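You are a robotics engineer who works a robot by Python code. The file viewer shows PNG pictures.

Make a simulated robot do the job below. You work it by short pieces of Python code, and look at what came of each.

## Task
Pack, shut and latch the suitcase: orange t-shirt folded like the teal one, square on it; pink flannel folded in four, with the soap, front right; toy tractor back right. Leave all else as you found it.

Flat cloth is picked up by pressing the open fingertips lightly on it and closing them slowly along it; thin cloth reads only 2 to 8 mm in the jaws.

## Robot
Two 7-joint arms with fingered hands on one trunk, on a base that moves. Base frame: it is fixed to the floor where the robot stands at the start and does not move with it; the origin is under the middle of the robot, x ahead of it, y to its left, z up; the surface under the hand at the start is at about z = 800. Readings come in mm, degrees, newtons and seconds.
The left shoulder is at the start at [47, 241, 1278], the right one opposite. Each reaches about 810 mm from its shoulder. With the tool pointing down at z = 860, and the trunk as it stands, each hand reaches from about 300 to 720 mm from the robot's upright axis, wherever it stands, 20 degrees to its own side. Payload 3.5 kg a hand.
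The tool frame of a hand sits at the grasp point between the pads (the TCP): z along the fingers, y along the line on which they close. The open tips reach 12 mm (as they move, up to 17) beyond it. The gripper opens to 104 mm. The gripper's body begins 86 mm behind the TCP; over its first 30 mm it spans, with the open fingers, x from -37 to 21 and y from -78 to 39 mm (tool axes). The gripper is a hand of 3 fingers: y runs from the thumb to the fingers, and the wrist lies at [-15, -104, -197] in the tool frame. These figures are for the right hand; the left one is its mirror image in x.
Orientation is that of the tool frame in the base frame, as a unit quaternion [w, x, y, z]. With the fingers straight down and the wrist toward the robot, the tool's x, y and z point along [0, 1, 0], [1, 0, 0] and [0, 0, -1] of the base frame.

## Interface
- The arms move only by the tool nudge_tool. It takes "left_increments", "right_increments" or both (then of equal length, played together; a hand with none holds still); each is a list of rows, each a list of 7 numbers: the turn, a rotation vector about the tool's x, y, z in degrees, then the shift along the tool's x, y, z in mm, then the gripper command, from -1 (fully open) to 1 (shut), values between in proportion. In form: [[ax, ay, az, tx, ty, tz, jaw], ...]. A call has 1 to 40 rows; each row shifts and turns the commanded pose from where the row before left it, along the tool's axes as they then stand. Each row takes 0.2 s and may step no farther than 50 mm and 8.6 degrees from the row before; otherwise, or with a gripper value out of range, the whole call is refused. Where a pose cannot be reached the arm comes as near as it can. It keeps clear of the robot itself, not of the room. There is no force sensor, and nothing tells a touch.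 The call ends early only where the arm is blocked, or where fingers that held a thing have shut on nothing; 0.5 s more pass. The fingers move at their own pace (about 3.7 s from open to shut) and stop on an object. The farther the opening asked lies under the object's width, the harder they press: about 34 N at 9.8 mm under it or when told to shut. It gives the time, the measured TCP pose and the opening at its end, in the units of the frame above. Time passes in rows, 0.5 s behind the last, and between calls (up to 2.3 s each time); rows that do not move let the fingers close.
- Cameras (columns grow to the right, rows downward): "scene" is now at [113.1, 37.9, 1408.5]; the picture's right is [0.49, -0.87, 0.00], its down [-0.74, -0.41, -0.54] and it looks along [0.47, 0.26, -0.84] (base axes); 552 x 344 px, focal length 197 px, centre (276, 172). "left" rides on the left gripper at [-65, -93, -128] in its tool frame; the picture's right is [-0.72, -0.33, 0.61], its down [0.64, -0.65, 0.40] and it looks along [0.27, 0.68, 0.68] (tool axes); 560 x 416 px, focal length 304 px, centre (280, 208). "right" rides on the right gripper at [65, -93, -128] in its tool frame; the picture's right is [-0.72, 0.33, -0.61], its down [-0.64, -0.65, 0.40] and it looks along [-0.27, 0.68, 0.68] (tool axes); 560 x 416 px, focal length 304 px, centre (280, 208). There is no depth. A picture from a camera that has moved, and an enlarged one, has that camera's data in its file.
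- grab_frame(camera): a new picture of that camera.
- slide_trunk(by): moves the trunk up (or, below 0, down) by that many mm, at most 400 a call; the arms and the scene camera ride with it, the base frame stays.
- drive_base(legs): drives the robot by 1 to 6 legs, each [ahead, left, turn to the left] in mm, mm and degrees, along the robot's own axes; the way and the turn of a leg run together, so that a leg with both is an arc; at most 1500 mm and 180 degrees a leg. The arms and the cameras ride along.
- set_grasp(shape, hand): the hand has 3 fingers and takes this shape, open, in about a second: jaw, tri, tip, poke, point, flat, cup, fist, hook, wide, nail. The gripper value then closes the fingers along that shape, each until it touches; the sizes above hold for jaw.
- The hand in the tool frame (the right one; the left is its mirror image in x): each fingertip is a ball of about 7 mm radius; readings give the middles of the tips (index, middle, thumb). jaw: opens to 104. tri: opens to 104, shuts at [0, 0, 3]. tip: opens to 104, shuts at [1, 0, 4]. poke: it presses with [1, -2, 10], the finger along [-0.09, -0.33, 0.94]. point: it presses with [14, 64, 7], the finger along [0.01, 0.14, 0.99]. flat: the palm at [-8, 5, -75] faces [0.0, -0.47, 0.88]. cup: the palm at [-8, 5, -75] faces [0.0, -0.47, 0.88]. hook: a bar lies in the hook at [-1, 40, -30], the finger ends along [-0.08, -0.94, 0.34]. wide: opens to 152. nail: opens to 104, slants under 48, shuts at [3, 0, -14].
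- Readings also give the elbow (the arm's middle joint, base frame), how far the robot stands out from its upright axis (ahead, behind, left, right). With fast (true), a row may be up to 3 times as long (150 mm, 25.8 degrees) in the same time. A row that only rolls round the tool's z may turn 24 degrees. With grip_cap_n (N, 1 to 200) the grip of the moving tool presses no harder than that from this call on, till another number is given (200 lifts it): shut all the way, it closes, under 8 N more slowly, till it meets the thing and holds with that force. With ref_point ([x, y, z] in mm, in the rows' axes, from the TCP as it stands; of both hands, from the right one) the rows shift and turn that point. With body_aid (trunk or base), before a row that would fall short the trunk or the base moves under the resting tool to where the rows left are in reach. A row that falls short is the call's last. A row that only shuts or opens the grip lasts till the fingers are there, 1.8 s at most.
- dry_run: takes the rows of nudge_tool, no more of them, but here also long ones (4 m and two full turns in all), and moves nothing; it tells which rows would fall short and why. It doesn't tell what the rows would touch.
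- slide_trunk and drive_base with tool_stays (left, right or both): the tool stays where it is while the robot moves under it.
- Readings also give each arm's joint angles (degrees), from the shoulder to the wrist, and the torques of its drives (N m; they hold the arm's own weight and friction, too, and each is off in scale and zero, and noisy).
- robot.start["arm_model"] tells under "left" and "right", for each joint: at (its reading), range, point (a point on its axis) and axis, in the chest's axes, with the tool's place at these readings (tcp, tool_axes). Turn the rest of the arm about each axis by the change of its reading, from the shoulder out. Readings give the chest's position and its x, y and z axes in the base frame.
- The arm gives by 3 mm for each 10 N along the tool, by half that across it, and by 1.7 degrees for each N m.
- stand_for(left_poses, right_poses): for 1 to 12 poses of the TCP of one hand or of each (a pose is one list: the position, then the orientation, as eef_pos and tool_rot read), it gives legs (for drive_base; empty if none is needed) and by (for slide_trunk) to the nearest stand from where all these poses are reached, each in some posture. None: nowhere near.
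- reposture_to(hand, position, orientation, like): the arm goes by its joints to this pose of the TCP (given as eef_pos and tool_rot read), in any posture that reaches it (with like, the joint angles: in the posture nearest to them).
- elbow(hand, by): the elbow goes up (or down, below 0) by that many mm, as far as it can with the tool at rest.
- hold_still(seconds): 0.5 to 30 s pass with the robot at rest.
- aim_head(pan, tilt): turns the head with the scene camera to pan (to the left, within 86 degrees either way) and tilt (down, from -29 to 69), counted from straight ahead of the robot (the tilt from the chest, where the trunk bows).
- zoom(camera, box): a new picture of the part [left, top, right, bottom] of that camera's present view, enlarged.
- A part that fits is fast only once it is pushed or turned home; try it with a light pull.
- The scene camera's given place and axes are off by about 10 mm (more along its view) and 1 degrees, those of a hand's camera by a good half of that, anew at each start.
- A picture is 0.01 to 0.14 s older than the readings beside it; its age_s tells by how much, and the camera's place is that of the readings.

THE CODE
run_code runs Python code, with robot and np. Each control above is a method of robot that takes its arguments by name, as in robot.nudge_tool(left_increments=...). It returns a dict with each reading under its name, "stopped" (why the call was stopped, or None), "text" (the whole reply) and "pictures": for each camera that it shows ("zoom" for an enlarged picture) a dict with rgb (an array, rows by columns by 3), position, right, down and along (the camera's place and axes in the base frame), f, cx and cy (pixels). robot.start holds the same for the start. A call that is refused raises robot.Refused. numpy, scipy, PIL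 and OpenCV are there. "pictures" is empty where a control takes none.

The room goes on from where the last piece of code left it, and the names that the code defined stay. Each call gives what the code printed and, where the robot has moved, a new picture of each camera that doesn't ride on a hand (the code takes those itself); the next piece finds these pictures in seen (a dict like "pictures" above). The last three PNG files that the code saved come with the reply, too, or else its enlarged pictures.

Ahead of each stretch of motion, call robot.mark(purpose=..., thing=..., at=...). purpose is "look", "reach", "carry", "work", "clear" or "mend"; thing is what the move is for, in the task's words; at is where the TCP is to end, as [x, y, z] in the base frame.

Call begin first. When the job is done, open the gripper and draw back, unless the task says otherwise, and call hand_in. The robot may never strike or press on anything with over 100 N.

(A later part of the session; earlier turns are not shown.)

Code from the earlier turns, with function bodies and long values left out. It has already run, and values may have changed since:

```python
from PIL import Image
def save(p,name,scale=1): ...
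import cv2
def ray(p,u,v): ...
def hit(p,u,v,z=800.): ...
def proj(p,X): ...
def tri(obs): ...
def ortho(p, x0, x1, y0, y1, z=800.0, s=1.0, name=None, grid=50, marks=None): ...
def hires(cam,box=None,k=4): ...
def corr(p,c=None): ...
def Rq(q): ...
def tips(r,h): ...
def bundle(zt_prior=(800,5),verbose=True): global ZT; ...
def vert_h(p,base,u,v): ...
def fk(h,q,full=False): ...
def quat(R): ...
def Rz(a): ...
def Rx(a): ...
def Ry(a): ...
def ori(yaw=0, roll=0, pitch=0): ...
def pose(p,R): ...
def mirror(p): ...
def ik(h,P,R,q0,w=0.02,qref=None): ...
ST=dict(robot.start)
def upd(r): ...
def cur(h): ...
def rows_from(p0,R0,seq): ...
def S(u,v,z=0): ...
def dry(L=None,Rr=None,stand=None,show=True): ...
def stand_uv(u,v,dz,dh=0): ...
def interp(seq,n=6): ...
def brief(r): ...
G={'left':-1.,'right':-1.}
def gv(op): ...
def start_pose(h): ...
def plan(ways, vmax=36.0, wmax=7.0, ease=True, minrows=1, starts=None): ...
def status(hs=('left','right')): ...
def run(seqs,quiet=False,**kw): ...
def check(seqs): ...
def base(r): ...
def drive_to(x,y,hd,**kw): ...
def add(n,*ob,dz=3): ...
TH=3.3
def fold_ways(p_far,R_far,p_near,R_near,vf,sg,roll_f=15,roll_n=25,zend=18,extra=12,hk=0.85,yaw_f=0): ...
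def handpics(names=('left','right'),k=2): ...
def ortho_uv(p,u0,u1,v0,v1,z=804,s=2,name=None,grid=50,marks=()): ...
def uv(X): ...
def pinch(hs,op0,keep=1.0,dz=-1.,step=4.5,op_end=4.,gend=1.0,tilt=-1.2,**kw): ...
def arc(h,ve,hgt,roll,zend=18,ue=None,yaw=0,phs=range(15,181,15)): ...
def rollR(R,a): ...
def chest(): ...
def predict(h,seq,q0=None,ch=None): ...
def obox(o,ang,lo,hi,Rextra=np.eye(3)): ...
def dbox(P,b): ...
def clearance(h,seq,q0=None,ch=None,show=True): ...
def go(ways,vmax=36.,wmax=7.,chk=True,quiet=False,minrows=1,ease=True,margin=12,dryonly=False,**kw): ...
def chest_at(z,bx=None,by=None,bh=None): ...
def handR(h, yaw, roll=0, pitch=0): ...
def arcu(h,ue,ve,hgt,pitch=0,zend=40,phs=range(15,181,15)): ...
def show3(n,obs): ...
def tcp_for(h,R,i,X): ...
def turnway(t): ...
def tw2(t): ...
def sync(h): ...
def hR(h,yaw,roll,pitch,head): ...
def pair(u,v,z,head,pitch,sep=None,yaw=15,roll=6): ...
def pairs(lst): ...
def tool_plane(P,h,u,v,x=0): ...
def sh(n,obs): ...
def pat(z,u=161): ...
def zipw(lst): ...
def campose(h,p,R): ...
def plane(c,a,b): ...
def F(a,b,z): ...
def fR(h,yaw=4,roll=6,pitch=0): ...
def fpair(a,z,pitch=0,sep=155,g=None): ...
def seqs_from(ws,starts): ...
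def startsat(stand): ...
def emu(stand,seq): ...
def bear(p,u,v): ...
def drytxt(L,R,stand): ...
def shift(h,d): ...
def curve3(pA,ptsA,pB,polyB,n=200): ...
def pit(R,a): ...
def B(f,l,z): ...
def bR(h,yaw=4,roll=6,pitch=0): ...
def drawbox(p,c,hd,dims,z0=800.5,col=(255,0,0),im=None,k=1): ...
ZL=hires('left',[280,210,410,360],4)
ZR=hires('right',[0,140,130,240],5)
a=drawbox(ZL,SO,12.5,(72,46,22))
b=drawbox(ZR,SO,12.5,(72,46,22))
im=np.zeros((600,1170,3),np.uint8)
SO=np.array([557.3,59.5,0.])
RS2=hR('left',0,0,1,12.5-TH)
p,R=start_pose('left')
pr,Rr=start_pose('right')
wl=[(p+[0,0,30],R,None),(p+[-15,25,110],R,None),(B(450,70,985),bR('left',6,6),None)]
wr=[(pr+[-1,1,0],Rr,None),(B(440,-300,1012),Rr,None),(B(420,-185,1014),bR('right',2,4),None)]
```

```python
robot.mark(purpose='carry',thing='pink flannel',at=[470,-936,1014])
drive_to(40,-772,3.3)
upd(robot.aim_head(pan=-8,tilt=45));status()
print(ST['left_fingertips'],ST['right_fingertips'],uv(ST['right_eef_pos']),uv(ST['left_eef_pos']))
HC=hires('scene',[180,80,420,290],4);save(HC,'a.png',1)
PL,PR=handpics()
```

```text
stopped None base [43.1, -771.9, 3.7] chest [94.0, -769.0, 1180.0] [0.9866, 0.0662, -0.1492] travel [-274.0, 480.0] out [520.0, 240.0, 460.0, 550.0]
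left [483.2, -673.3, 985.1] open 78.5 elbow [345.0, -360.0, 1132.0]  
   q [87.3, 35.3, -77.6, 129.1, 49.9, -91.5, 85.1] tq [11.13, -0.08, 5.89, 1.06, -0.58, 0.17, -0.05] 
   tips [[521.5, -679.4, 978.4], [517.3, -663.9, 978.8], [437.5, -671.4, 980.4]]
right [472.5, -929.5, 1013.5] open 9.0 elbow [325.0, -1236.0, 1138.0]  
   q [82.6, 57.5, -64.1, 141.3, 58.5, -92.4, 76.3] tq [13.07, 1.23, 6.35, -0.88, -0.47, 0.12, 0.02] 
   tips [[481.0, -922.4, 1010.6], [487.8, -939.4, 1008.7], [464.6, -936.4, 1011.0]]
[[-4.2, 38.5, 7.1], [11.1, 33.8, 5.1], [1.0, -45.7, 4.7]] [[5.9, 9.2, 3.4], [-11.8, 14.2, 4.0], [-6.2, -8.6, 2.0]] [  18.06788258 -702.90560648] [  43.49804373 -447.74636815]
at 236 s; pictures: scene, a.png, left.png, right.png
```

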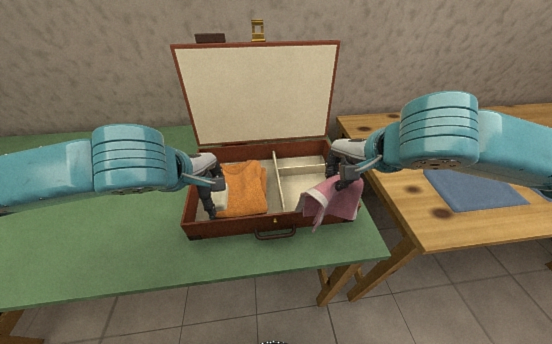

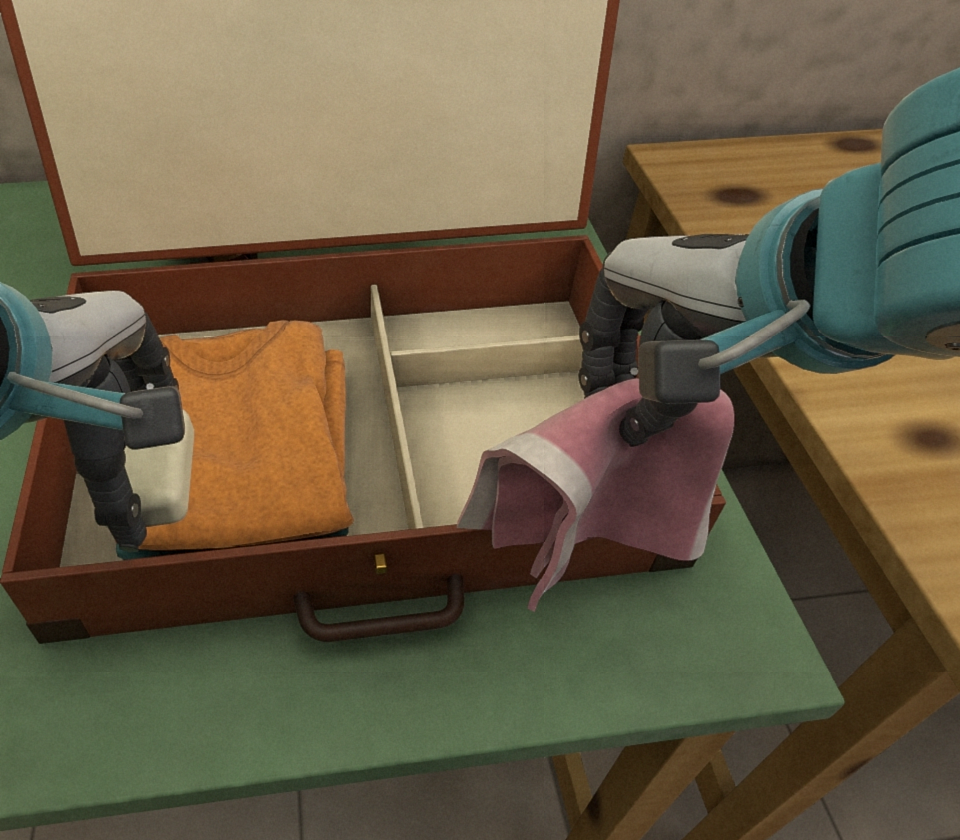

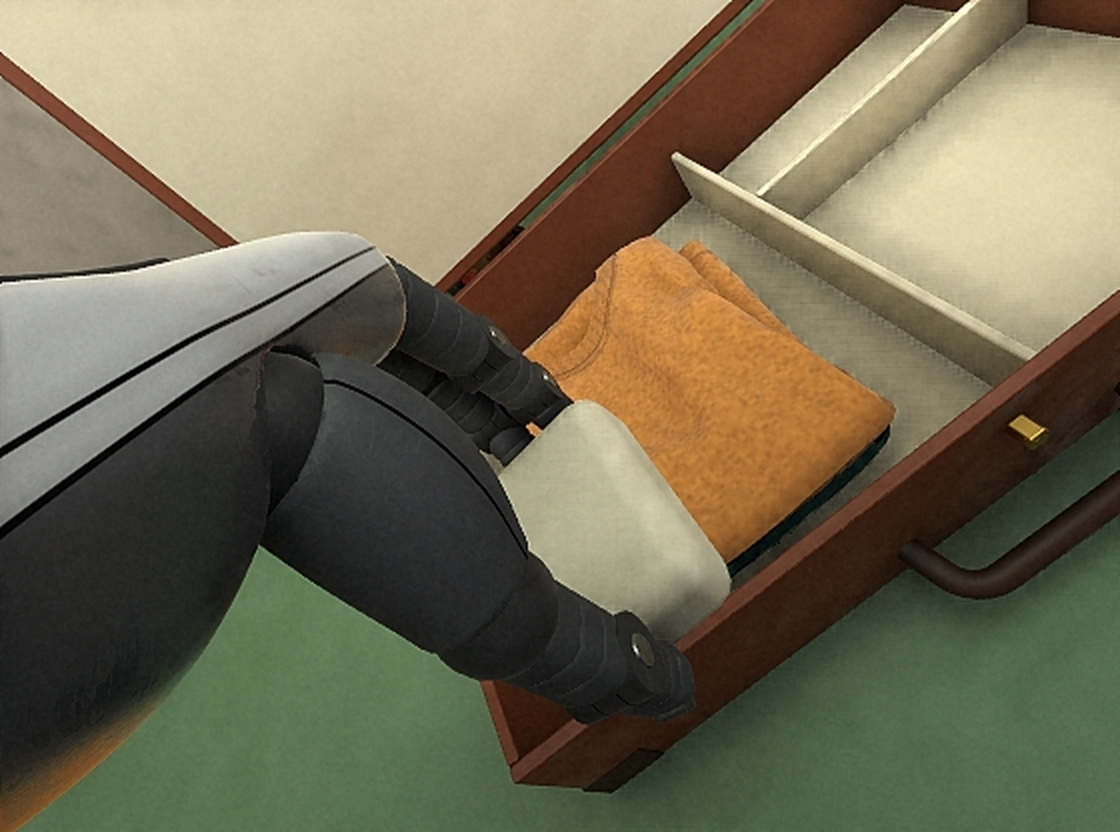

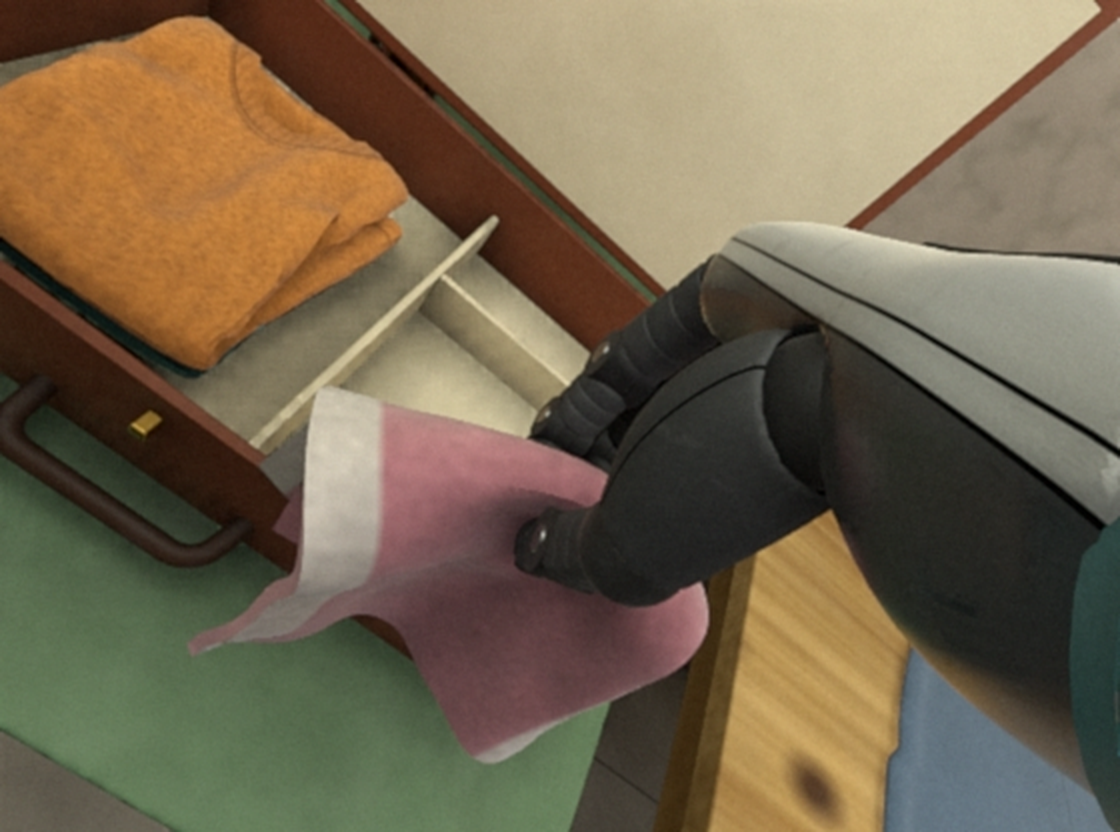

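```python
sh('front-left',[(PR,192/2,651/2),(HC,533,608)]);sh('front-right',[(PR,490/2,762/2),(HC,703,558)]);sh('back-left',[(PR,262/2,465/2),(HC,458,526)])
sh('inner back-left',[(PR,274/2,528/2),(HC,493,547)]);sh('crest left',[(PR,325/2,388/2),(HC,490,451)]);sh('stripe crest',[(PR,384/2,405/2),(HC,531,433)])
sh('divider T',[(PL,758/2,193/2),(PR,443/2,277/2),(HC,390,352)]);sh('divider back',[(PL,675/2,153/2),(PR,497/2,216/2),(HC,374,286)])
sh('stud',[(PL,1036/2,441/2),(PR,137/2,429/2),(HC,381,568)])
print(uv(ST['right_eef_pos']))
```

```text
front-left [ 412.7 -885.2  920.5] uv [ -39.1 -655.2] [[0.0, 0.4], [-0.3, -0.2]]
front-right [ 444.5 -997.6  908.4] uv [ -13.8 -769.3] [[1.4, 1.6], [-2.8, -0.1]]
back-left [ 481.2 -853.2  901.9] uv [  31.2 -627.3] [[-0.0, 0.0], [-0.0, -0.0]]
inner back-left [ 466.5 -874.   898.2] uv [  15.2 -647.2] [[0.0, -0.2], [0.2, 0.2]]
crest left [ 469.5 -862.7  992.7] uv [  18.9 -636. ] [[0.2, -0.4], [0.2, 0.5]]
stripe crest [ 460.5 -880.  1018.1] uv [   8.9 -652.8] [[0.1, -0.2], [0.0, 0.2]]
divider T [ 692.8 -827.8  851. ] uv [ 243.8 -614. ] [[-0.8, 0.3], [-0.0, -0.8], [2.0, 1.3]]
divider back [ 779.8 -818.4  855.7] uv [ 331.2 -609.7] [[-0.8, -0.3], [-0.8, 0.4], [1.1, -0.2]]
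stud [ 474.2 -802.6  866.3] uv [  27.1 -576.3] [[-0.5, -1.8], [-0.5, 0.7], [-1.1, 0.9]]
[  18.06788258 -702.90560648]
at 236 s; pictures: none, as the robot has not moved
```

```python
robot.mark(purpose='carry',thing='pink flannel',at=list(map(float,S(174,-712,33))))
sync('right')
W=[(36,-709,188,-3,4,0),(62,-712,125,-5,3,-1),(100,-712,90,-5,3,-4),(140,-712,58,-5,3,-6),(174,-712,34,-5,3,-8)]
go({'right':[(S(u,v,z),handR('right',y,r,pt),None) for u,v,z,y,r,pt in W]},vmax=19,grip_cap_n=14)
print(ST['right_fingertips'])
HC=hires('scene',[250,130,390,250],6);save(HC,'a.png',1)
PL,PR=handpics()
```

```text
dry: every row is in reach
right clear {'upper': (147, 'table2', 14), 'fore': (102, 'case', 14), 'wrist': (41, 'case', 14), 'cam': (61, 'case', 14)} end q [ 72.  39. -76.  91.  45. -70.  62.] elbow [  368. -1160.  1069.] ikerr 0.0
rows 15 t 240.1
right [628.6, -928.9, 833.7] open 8.2 elbow [367.0, -1159.0, 1066.0]  err [-0.1  0.7 -0.3] 0.3deg 
   q [70.7, 38.5, -75.1, 91.4, 44.0, -70.3, 61.7] tq [17.42, 0.51, 6.62, 0.96, -0.37, 0.23, 0.05] 
   tips [[636.4, -922.8, 829.7], [642.2, -939.6, 827.4], [618.5, -935.4, 832.8]]
[[6.2, 8.1, 3.2], [-10.4, 14.6, 4.0], [-6.9, -9.7, 2.0]]
at 240 s; pictures: scene, a.png, left.png, right.png
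```

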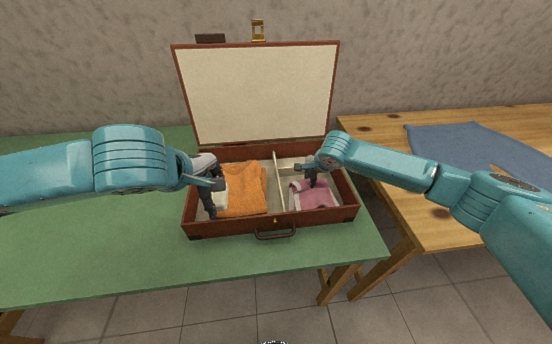

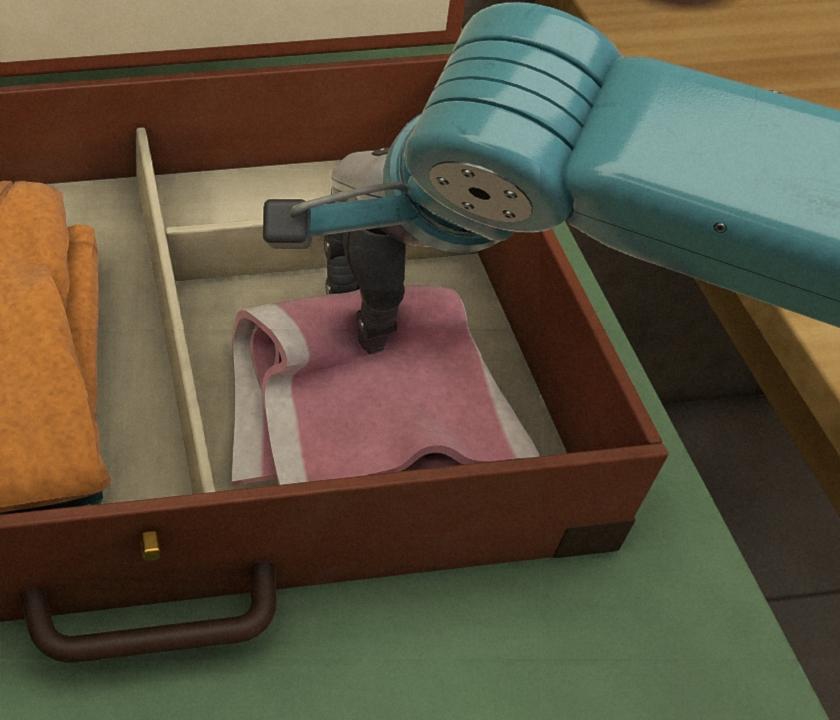

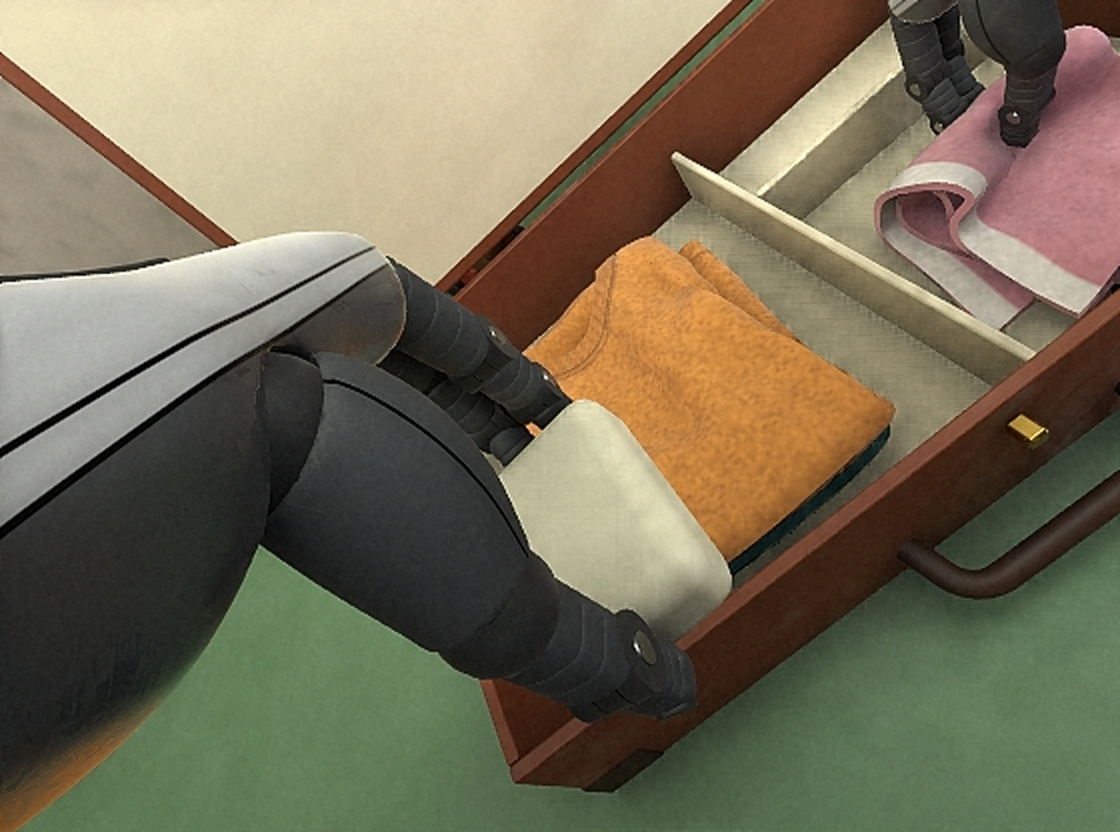

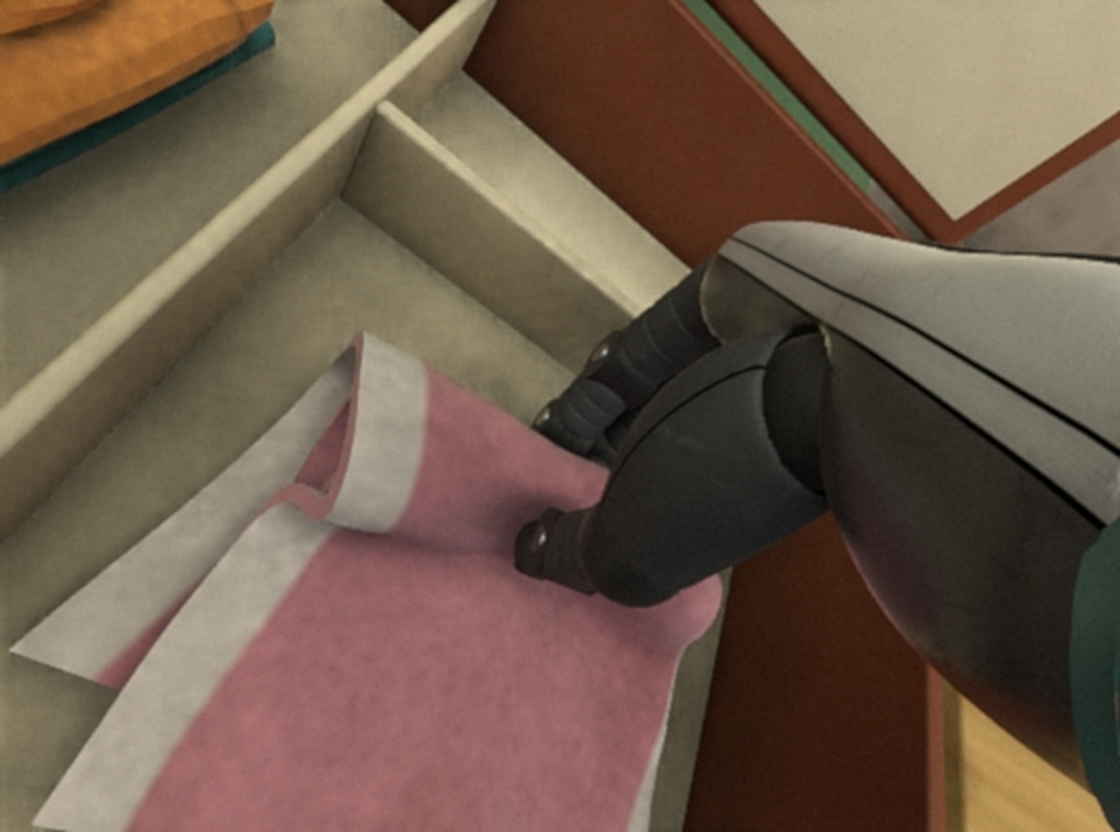

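```python
sh('lower-left',[(PR,10/2,650/2),(PL,1000/2,330/2),(HC,232,482)]);sh('upper-left',[(PR,34/2,826/2),(PL,1079/2,316/2)])
sh('crest-left',[(PR,362/2,333/2),(HC,243,310)])
print(uv(hit(corr(HC),538,457,815)),uv(hit(corr(HC),463,295,840)))
ortho_uv(corr(HC),30,260,-820,-600,815,3.5,'a.png',20);ortho_uv(corr(PR),30,260,-820,-600,815,3.5,'b.png',20)
Z=robot.zoom(camera='left',box=[420,10,560,180])['pictures']['zoom'];save(Z,'c.png',2)
```

```text
lower-left [ 543.9 -851.2  812.9] uv [  93.8 -628.8] [[-1.3, 3.4], [-2.2, 0.6], [1.9, -0.6]]
upper-left [ 523.9 -874.9  816.7] uv [  72.5 -651.4] [[0.0, 0.2], [-0.1, 0.0]]
crest-left [ 628.3 -864.   851. ] uv [ 177.4 -646.5] [[-0.0, -0.1], [0.1, 0.1]]
[  87.69619988 -790.41821932] [ 182.98888535 -774.80163759]
at 240 s; pictures: a.png, b.png, c.png
```

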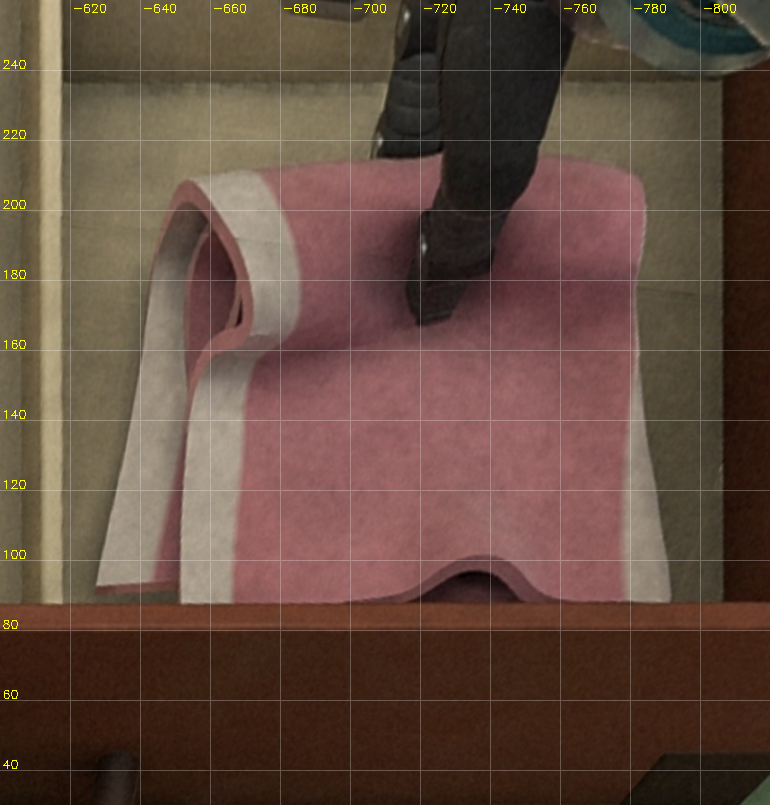

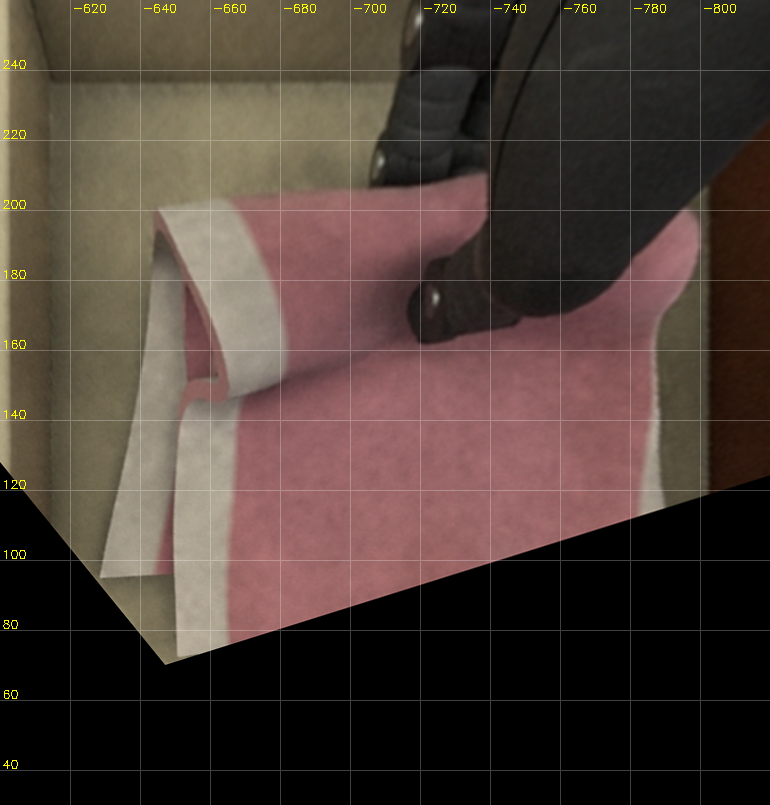

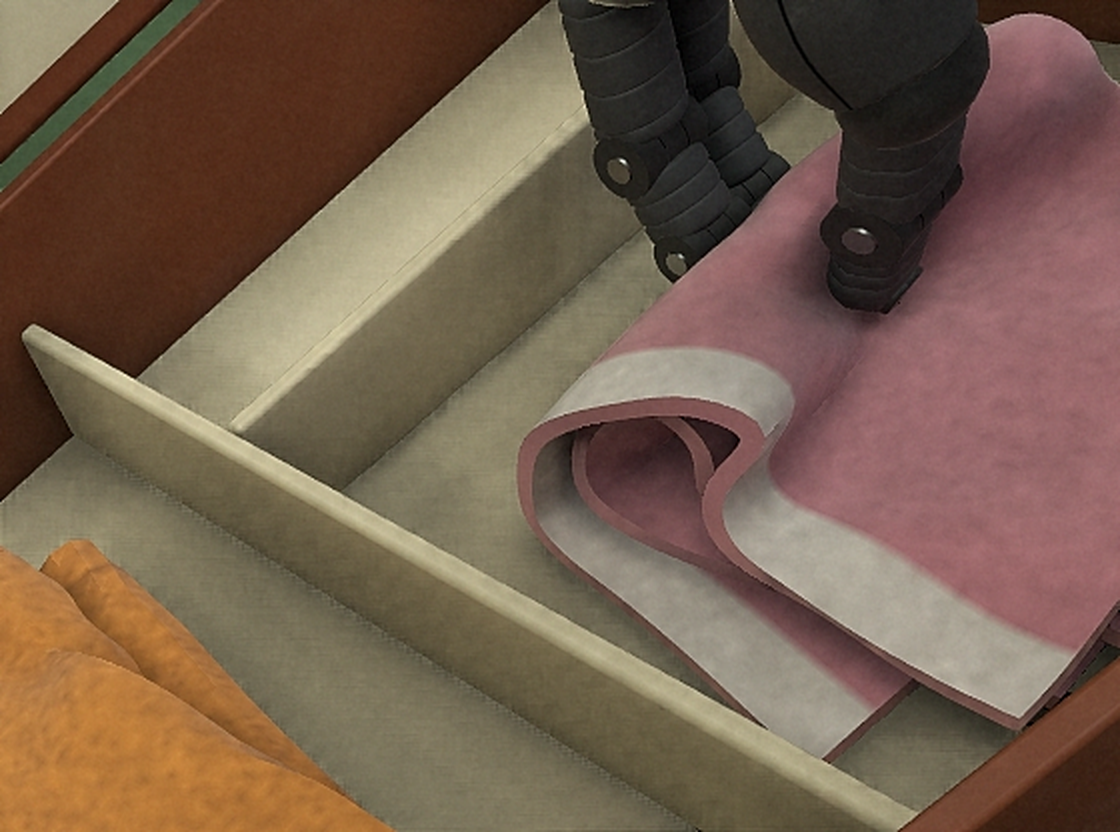

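```python
robot.mark(purpose='clear',thing='pink flannel',at=list(map(float,S(150,-722,130))))
W=[(180,35,None,-8),(183,37,16,-7),(185,39,22,-6),(187,42,27,-5),(192,47,30,-3),(200,56,30,-1),(207,70,30,0),(206,90,32,0),(192,111,38,0),(170,124,44,0),(152,129,48,0)]
seq=[(S(u,-712-(z>80)*(z-80)*0.2,z),handR('right',-5,3,pt),G['right'] if o is None else gv(o)) for u,z,o,pt in W]
check({'right':seq});clearance('right',seq);run({'right':seq})
HC=hires('scene',[250,130,390,250],6);save(HC,'a.png',1)
PL,PR=handpics()
```

```text
dry: every row is in reach
right clear {'upper': (145, 'table2', 2), 'fore': (103, 'case', 0), 'wrist': (42, 'case', 0), 'cam': (62, 'case', 0)} end q [ 76.  48. -71. 110.  44. -79.  67.] elbow [  352. -1198.  1099.] ikerr 0.0
rows 11 t 242.8
right [607.3, -940.0, 928.5] open 46.2 elbow [352.9, -1198.0, 1102.0]  err [ 0.   0.7 -0.5] 0.2deg 
   q [76.5, 47.5, -72.3, 110.3, 43.8, -78.4, 67.8] tq [17.57, 0.82, 7.67, 0.58, -0.4, 0.13, -0.07] 
   tips [[637.1, -934.3, 925.3], [637.8, -951.5, 923.8], [575.0, -939.5, 925.6]]
at 243 s; pictures: scene, a.png, left.png, right.png
```

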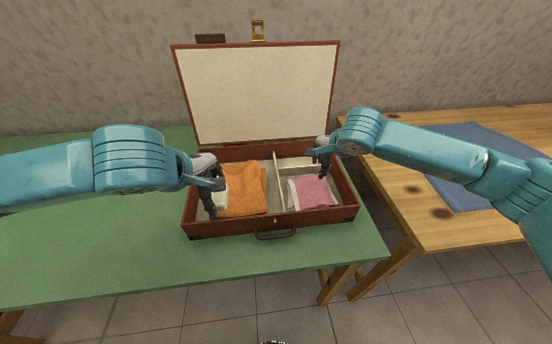

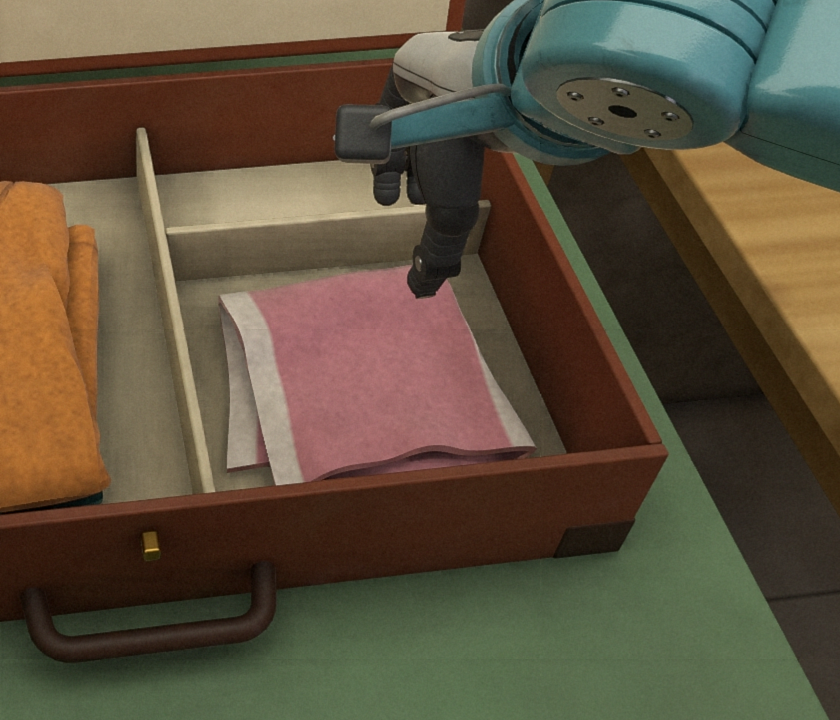

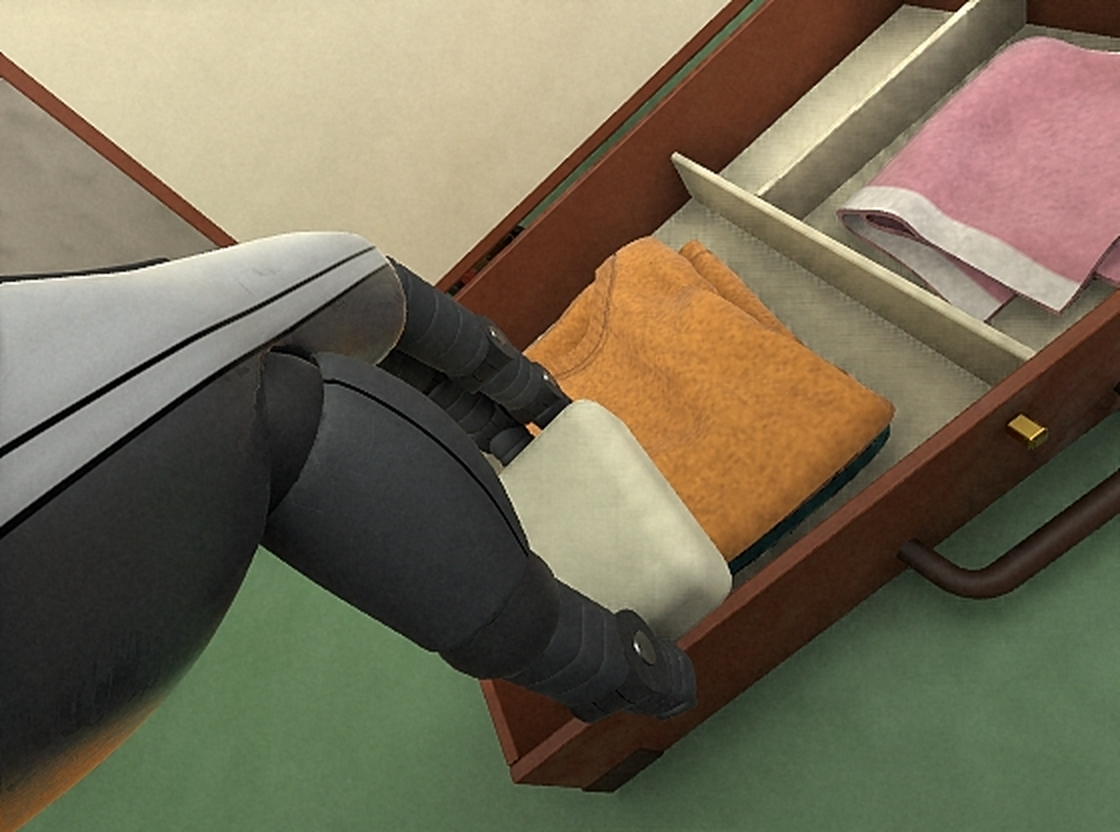

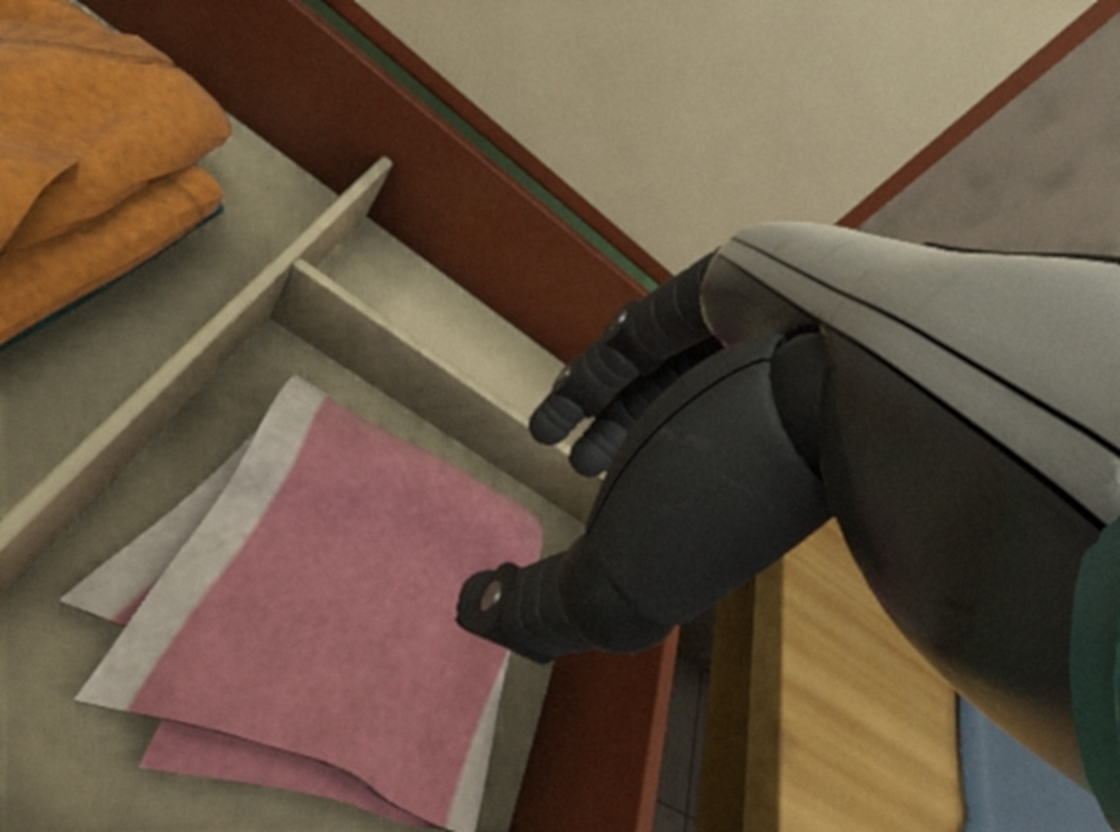

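```python
sh('lower-left',[(PR,61/2,600/2),(PL,983/2,322/2),(HC,227,469)]);sh('upper-left',[(PR,76/2,699/2),(PL,1060/2,312/2)])
print('inner upper',uv(hit(corr(PR),140/2,768/2,813)))
sh('fold-left',[(PR,295/2,376/2),(PL,838/2,211/2),(HC,220,296)])
ZR=hires('right',[0,170,300,416],3)
ortho_uv(corr(HC),30,260,-820,-600,817,3.5,'a.png',20);ortho_uv(corr(ZR),30,260,-820,-600,817,3.5,'b.png',20)
Z=robot.zoom(camera='left',box=[410,10,560,170])['pictures']['zoom'];save(Z,'c.png',2)
```

```text
lower-left [ 551.8 -849.6  814. ] uv [ 101.8 -627.7] [[-1.4, 1.9], [-1.9, 0.6], [2.3, -1.2]]
upper-left [ 531.8 -872.6  815.4] uv [  80.6 -649.6] [[-0.2, 1.2], [-0.9, -0.1]]
inner upper [  71.75530418 -675.89741522]
fold-left [ 661.2 -855.8  826.6] uv [ 210.7 -640.2] [[-0.1, 0.7], [-0.6, -0.4], [-0.1, 0.5]]
at 243 s; pictures: a.png, b.png, c.png
```

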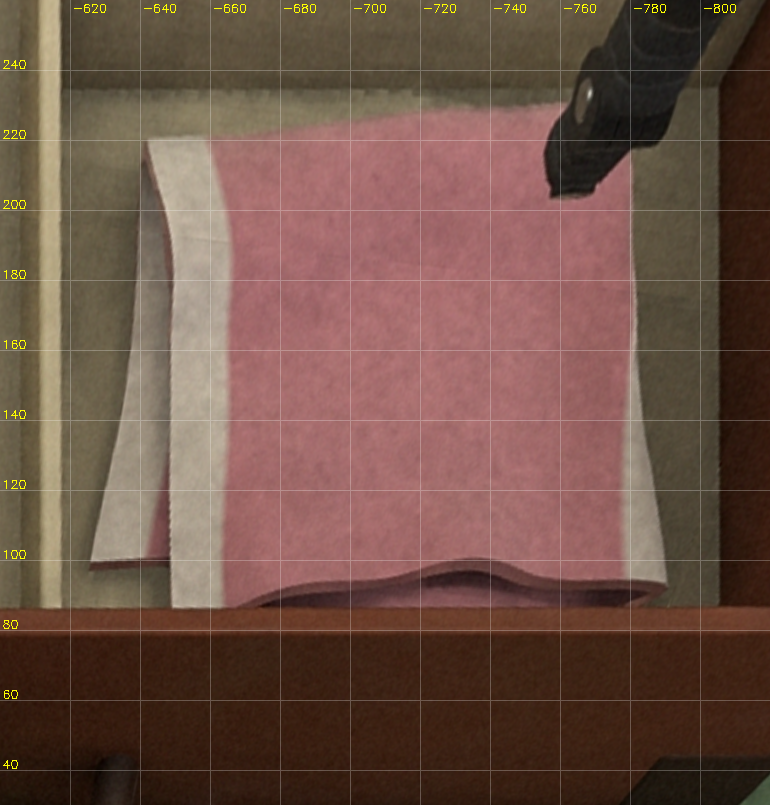

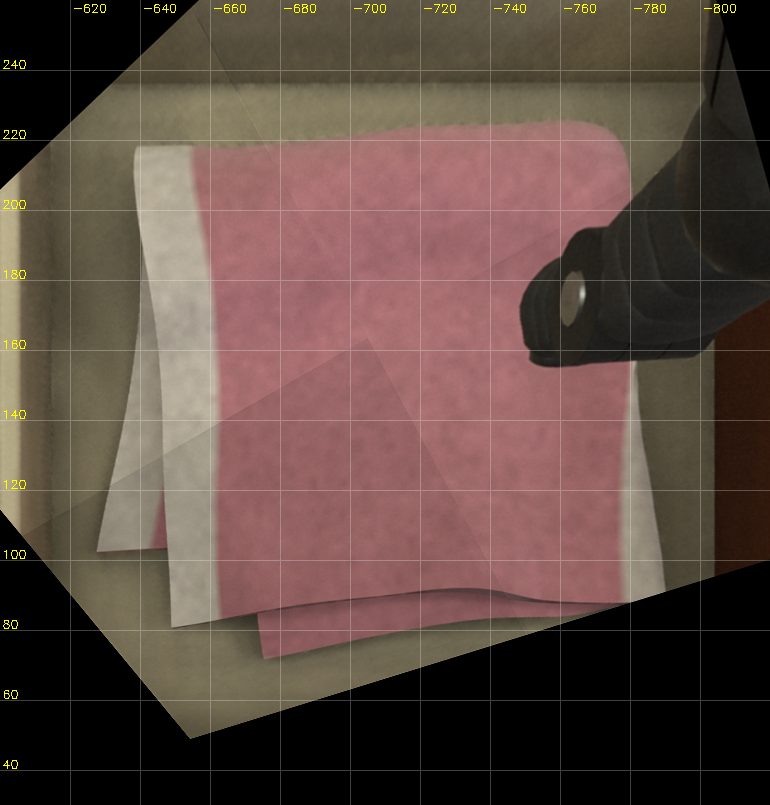

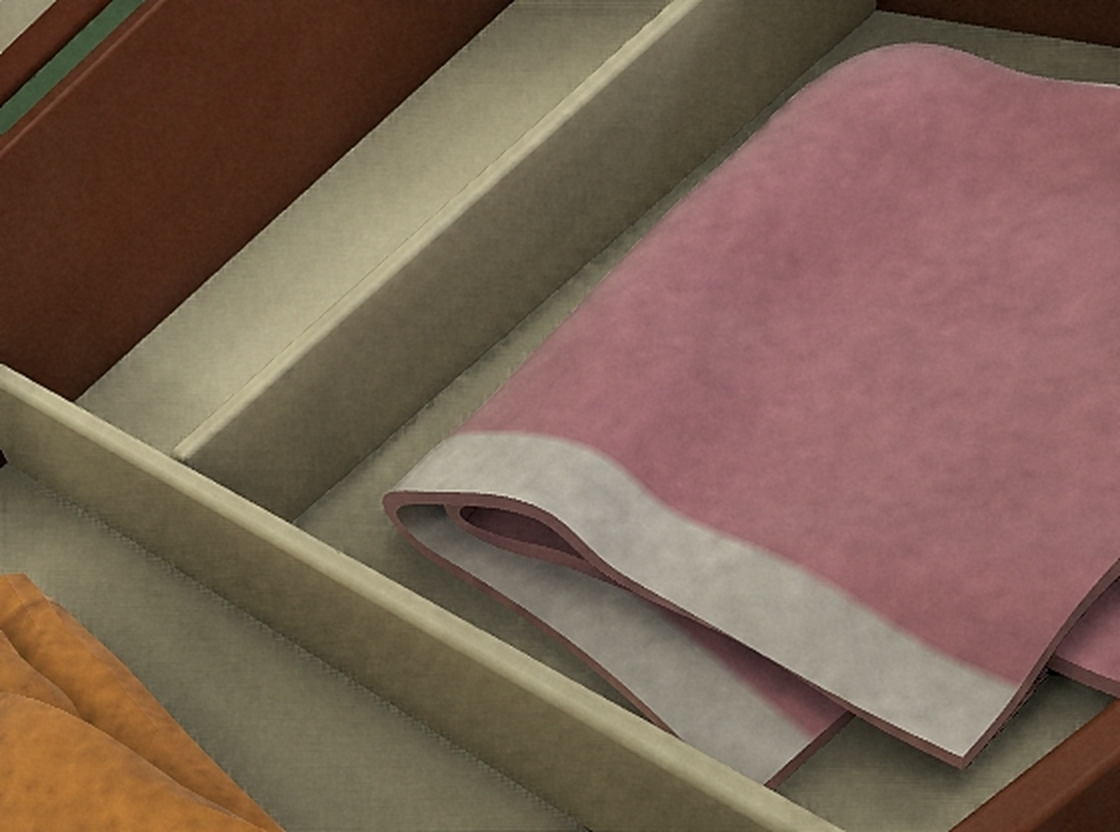

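```python
robot.mark(purpose='work',thing='pink flannel',at=list(map(float,S(135,-683,36))))
RT=handR('right',-3,2,14)
TH_OPEN=np.array([0.4,-59.8,1.2])
def thumb_at(u,v,z,R=None): 
    R=RT if R is None else R
    return S(u,v,z)-R@TH_OPEN
go({'right':[(thumb_at(86,-692,88),handR('right',-4,2,9),-1),(thumb_at(80,-684,55),RT,-1),(thumb_at(79,-683,29),RT,-1)]},vmax=13,minrows=10)
print(ST['right_fingertips'],[uv(t) for t in tips(ST,'right')])
PR,=handpics(('right',))
HC=hires('scene',[250,130,390,250],6);save(HC,'a.png',1)
```

```text
dry: every row is in reach
right clear {'upper': (123, 'table2', 9), 'fore': (78, 'case', 9), 'wrist': (30, 'case', 9), 'cam': (37, 'case', 9)} end q [ 63.  45. -80. 115.  10. -71.  84.] elbow [  334. -1188.  1045.] ikerr 0.0
rows 10 t 245.2
right [589.5, -905.7, 843.7] open 98.0 elbow [335.0, -1188.0, 1045.0]  err [-0.4  0.7 -0.9] 0.2deg 
   q [62.8, 44.8, -80.6, 114.5, 10.4, -71.2, 83.6] tq [14.96, 0.95, 6.61, 1.37, -0.59, 0.05, 0.0] 
   tips [[646.5, -899.0, 854.8], [647.4, -915.9, 854.3], [532.1, -905.2, 828.0]]
[[6.1, 58.0, 3.2], [-10.8, 58.7, 3.1], [0.8, -59.5, 1.5]] [array([ 193.48636784, -682.51825303]), array([ 193.47751353, -699.42588957]), array([  78.95599026, -682.12103703])]
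at 245 s; pictures: scene, right.png, a.png
```

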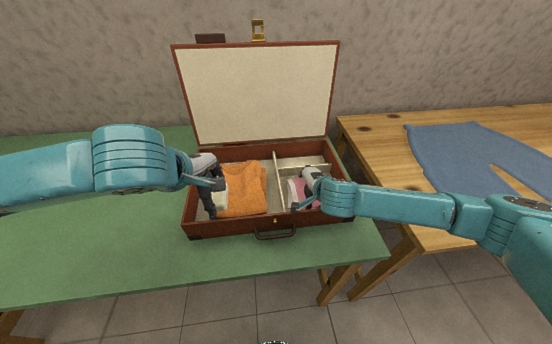

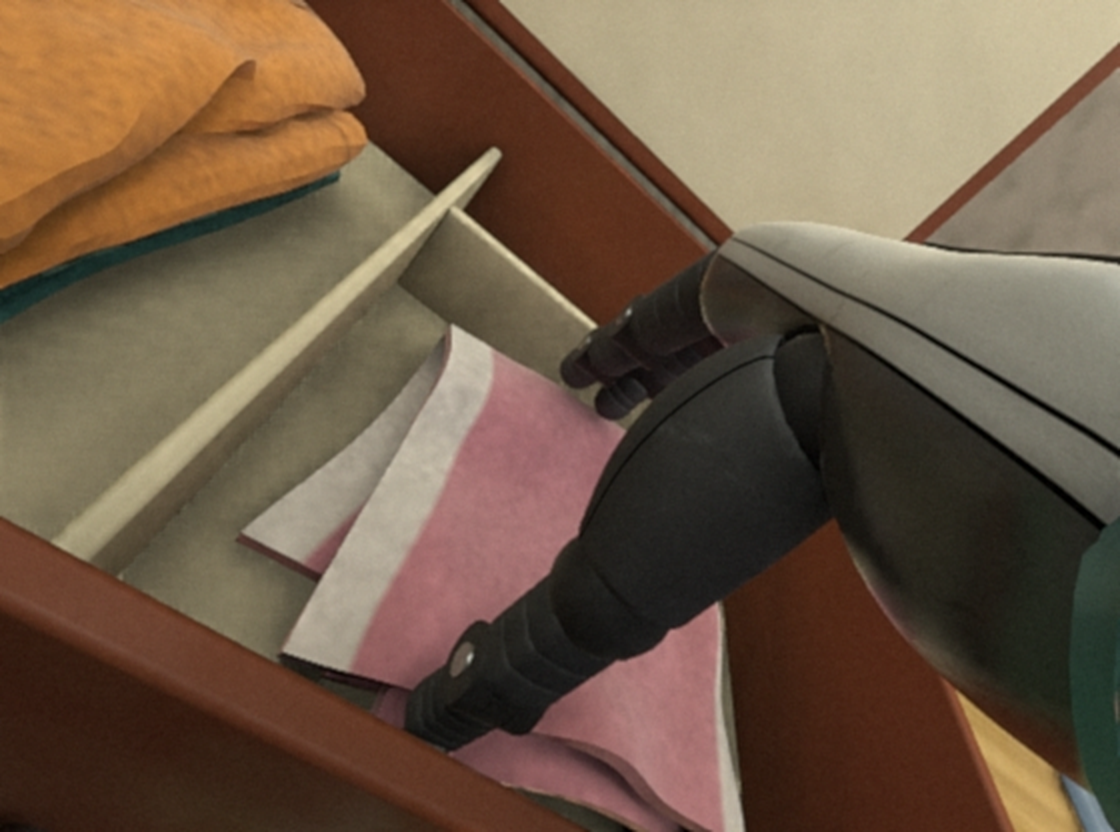

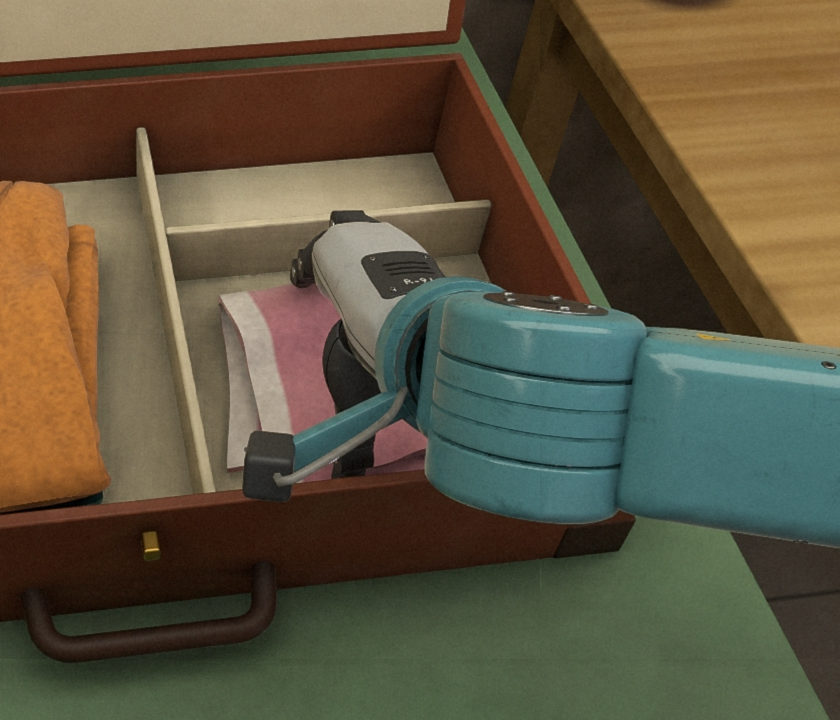

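```python
go({'right':[(thumb_at(79,-684,19.3),RT,-1)]},minrows=3)
print(uv(tips(ST,'right')[2]),tips(ST,'right')[2][2])
```

```text
dry: every row is in reach
right clear {'upper': (119, 'table2', 2), 'fore': (69, 'case', 2), 'wrist': (20, 'case', 2), 'cam': (27, 'case', 2)} end q [ 62.  45. -81. 113.   9. -70.  84.] elbow [  333. -1187.  1041.] ikerr 0.0
rows 3 t 246.2
right [589.6, -906.8, 835.0] open 97.8 elbow [333.0, -1187.0, 1041.0]  err [-0.4  0.6  0.1] 0.2deg 
   q [61.9, 44.6, -80.8, 113.5, 9.3, -70.2, 84.0] tq [14.11, 1.07, 6.11, 1.39, -0.43, 0.11, -0.01] 
   tips [[646.6, -900.1, 846.1], [647.5, -917.0, 845.6], [532.2, -906.3, 819.3]]
[  78.99250401 -683.22496943] 819.2804184468837
at 246 s; pictures: scene
```

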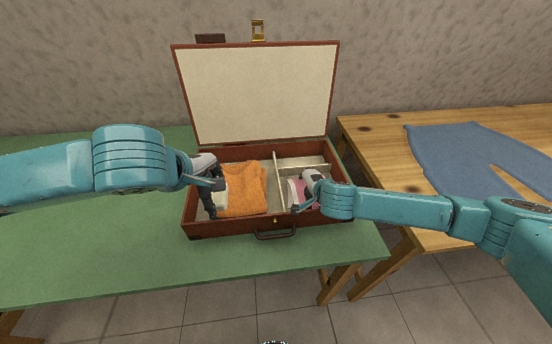

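```python
go({'right':[(thumb_at(80,-681,18.7),RT,-1),(thumb_at(91,-658,18.8),RT,-1)]},vmax=5,minrows=7)
print(uv(tips(ST,'right')[2]),tips(ST,'right')[2][2])
PL,PR=handpics()
HC=hires('scene',[250,130,390,250],6);save(HC,'a.png',1)
```

```text
dry: every row is in reach
right clear {'upper': (112, 'table2', 7), 'fore': (65, 'case', 7), 'wrist': (19, 'case', 1), 'cam': (24, 'case', 6)} end q [ 63.  39. -81. 109.   9. -72.  84.] elbow [  347. -1163.  1034.] ikerr 0.0
rows 8 t 250.3
right [600.0, -879.7, 834.4] open 94.0 elbow [347.0, -1163.0, 1033.0]  err [-0.5  1.   0. ] 0.2deg 
   q [62.4, 39.1, -80.4, 109.5, 9.4, -71.9, 83.2] tq [16.17, 0.61, 6.78, 1.35, -0.54, 0.07, -0.07] 
   tips [[657.0, -873.1, 845.4], [657.9, -889.9, 844.9], [547.1, -880.6, 819.0]]
[  95.31857057 -658.34205808] 818.9731207587917
at 253 s; pictures: scene, left.png, right.png, a.png
```

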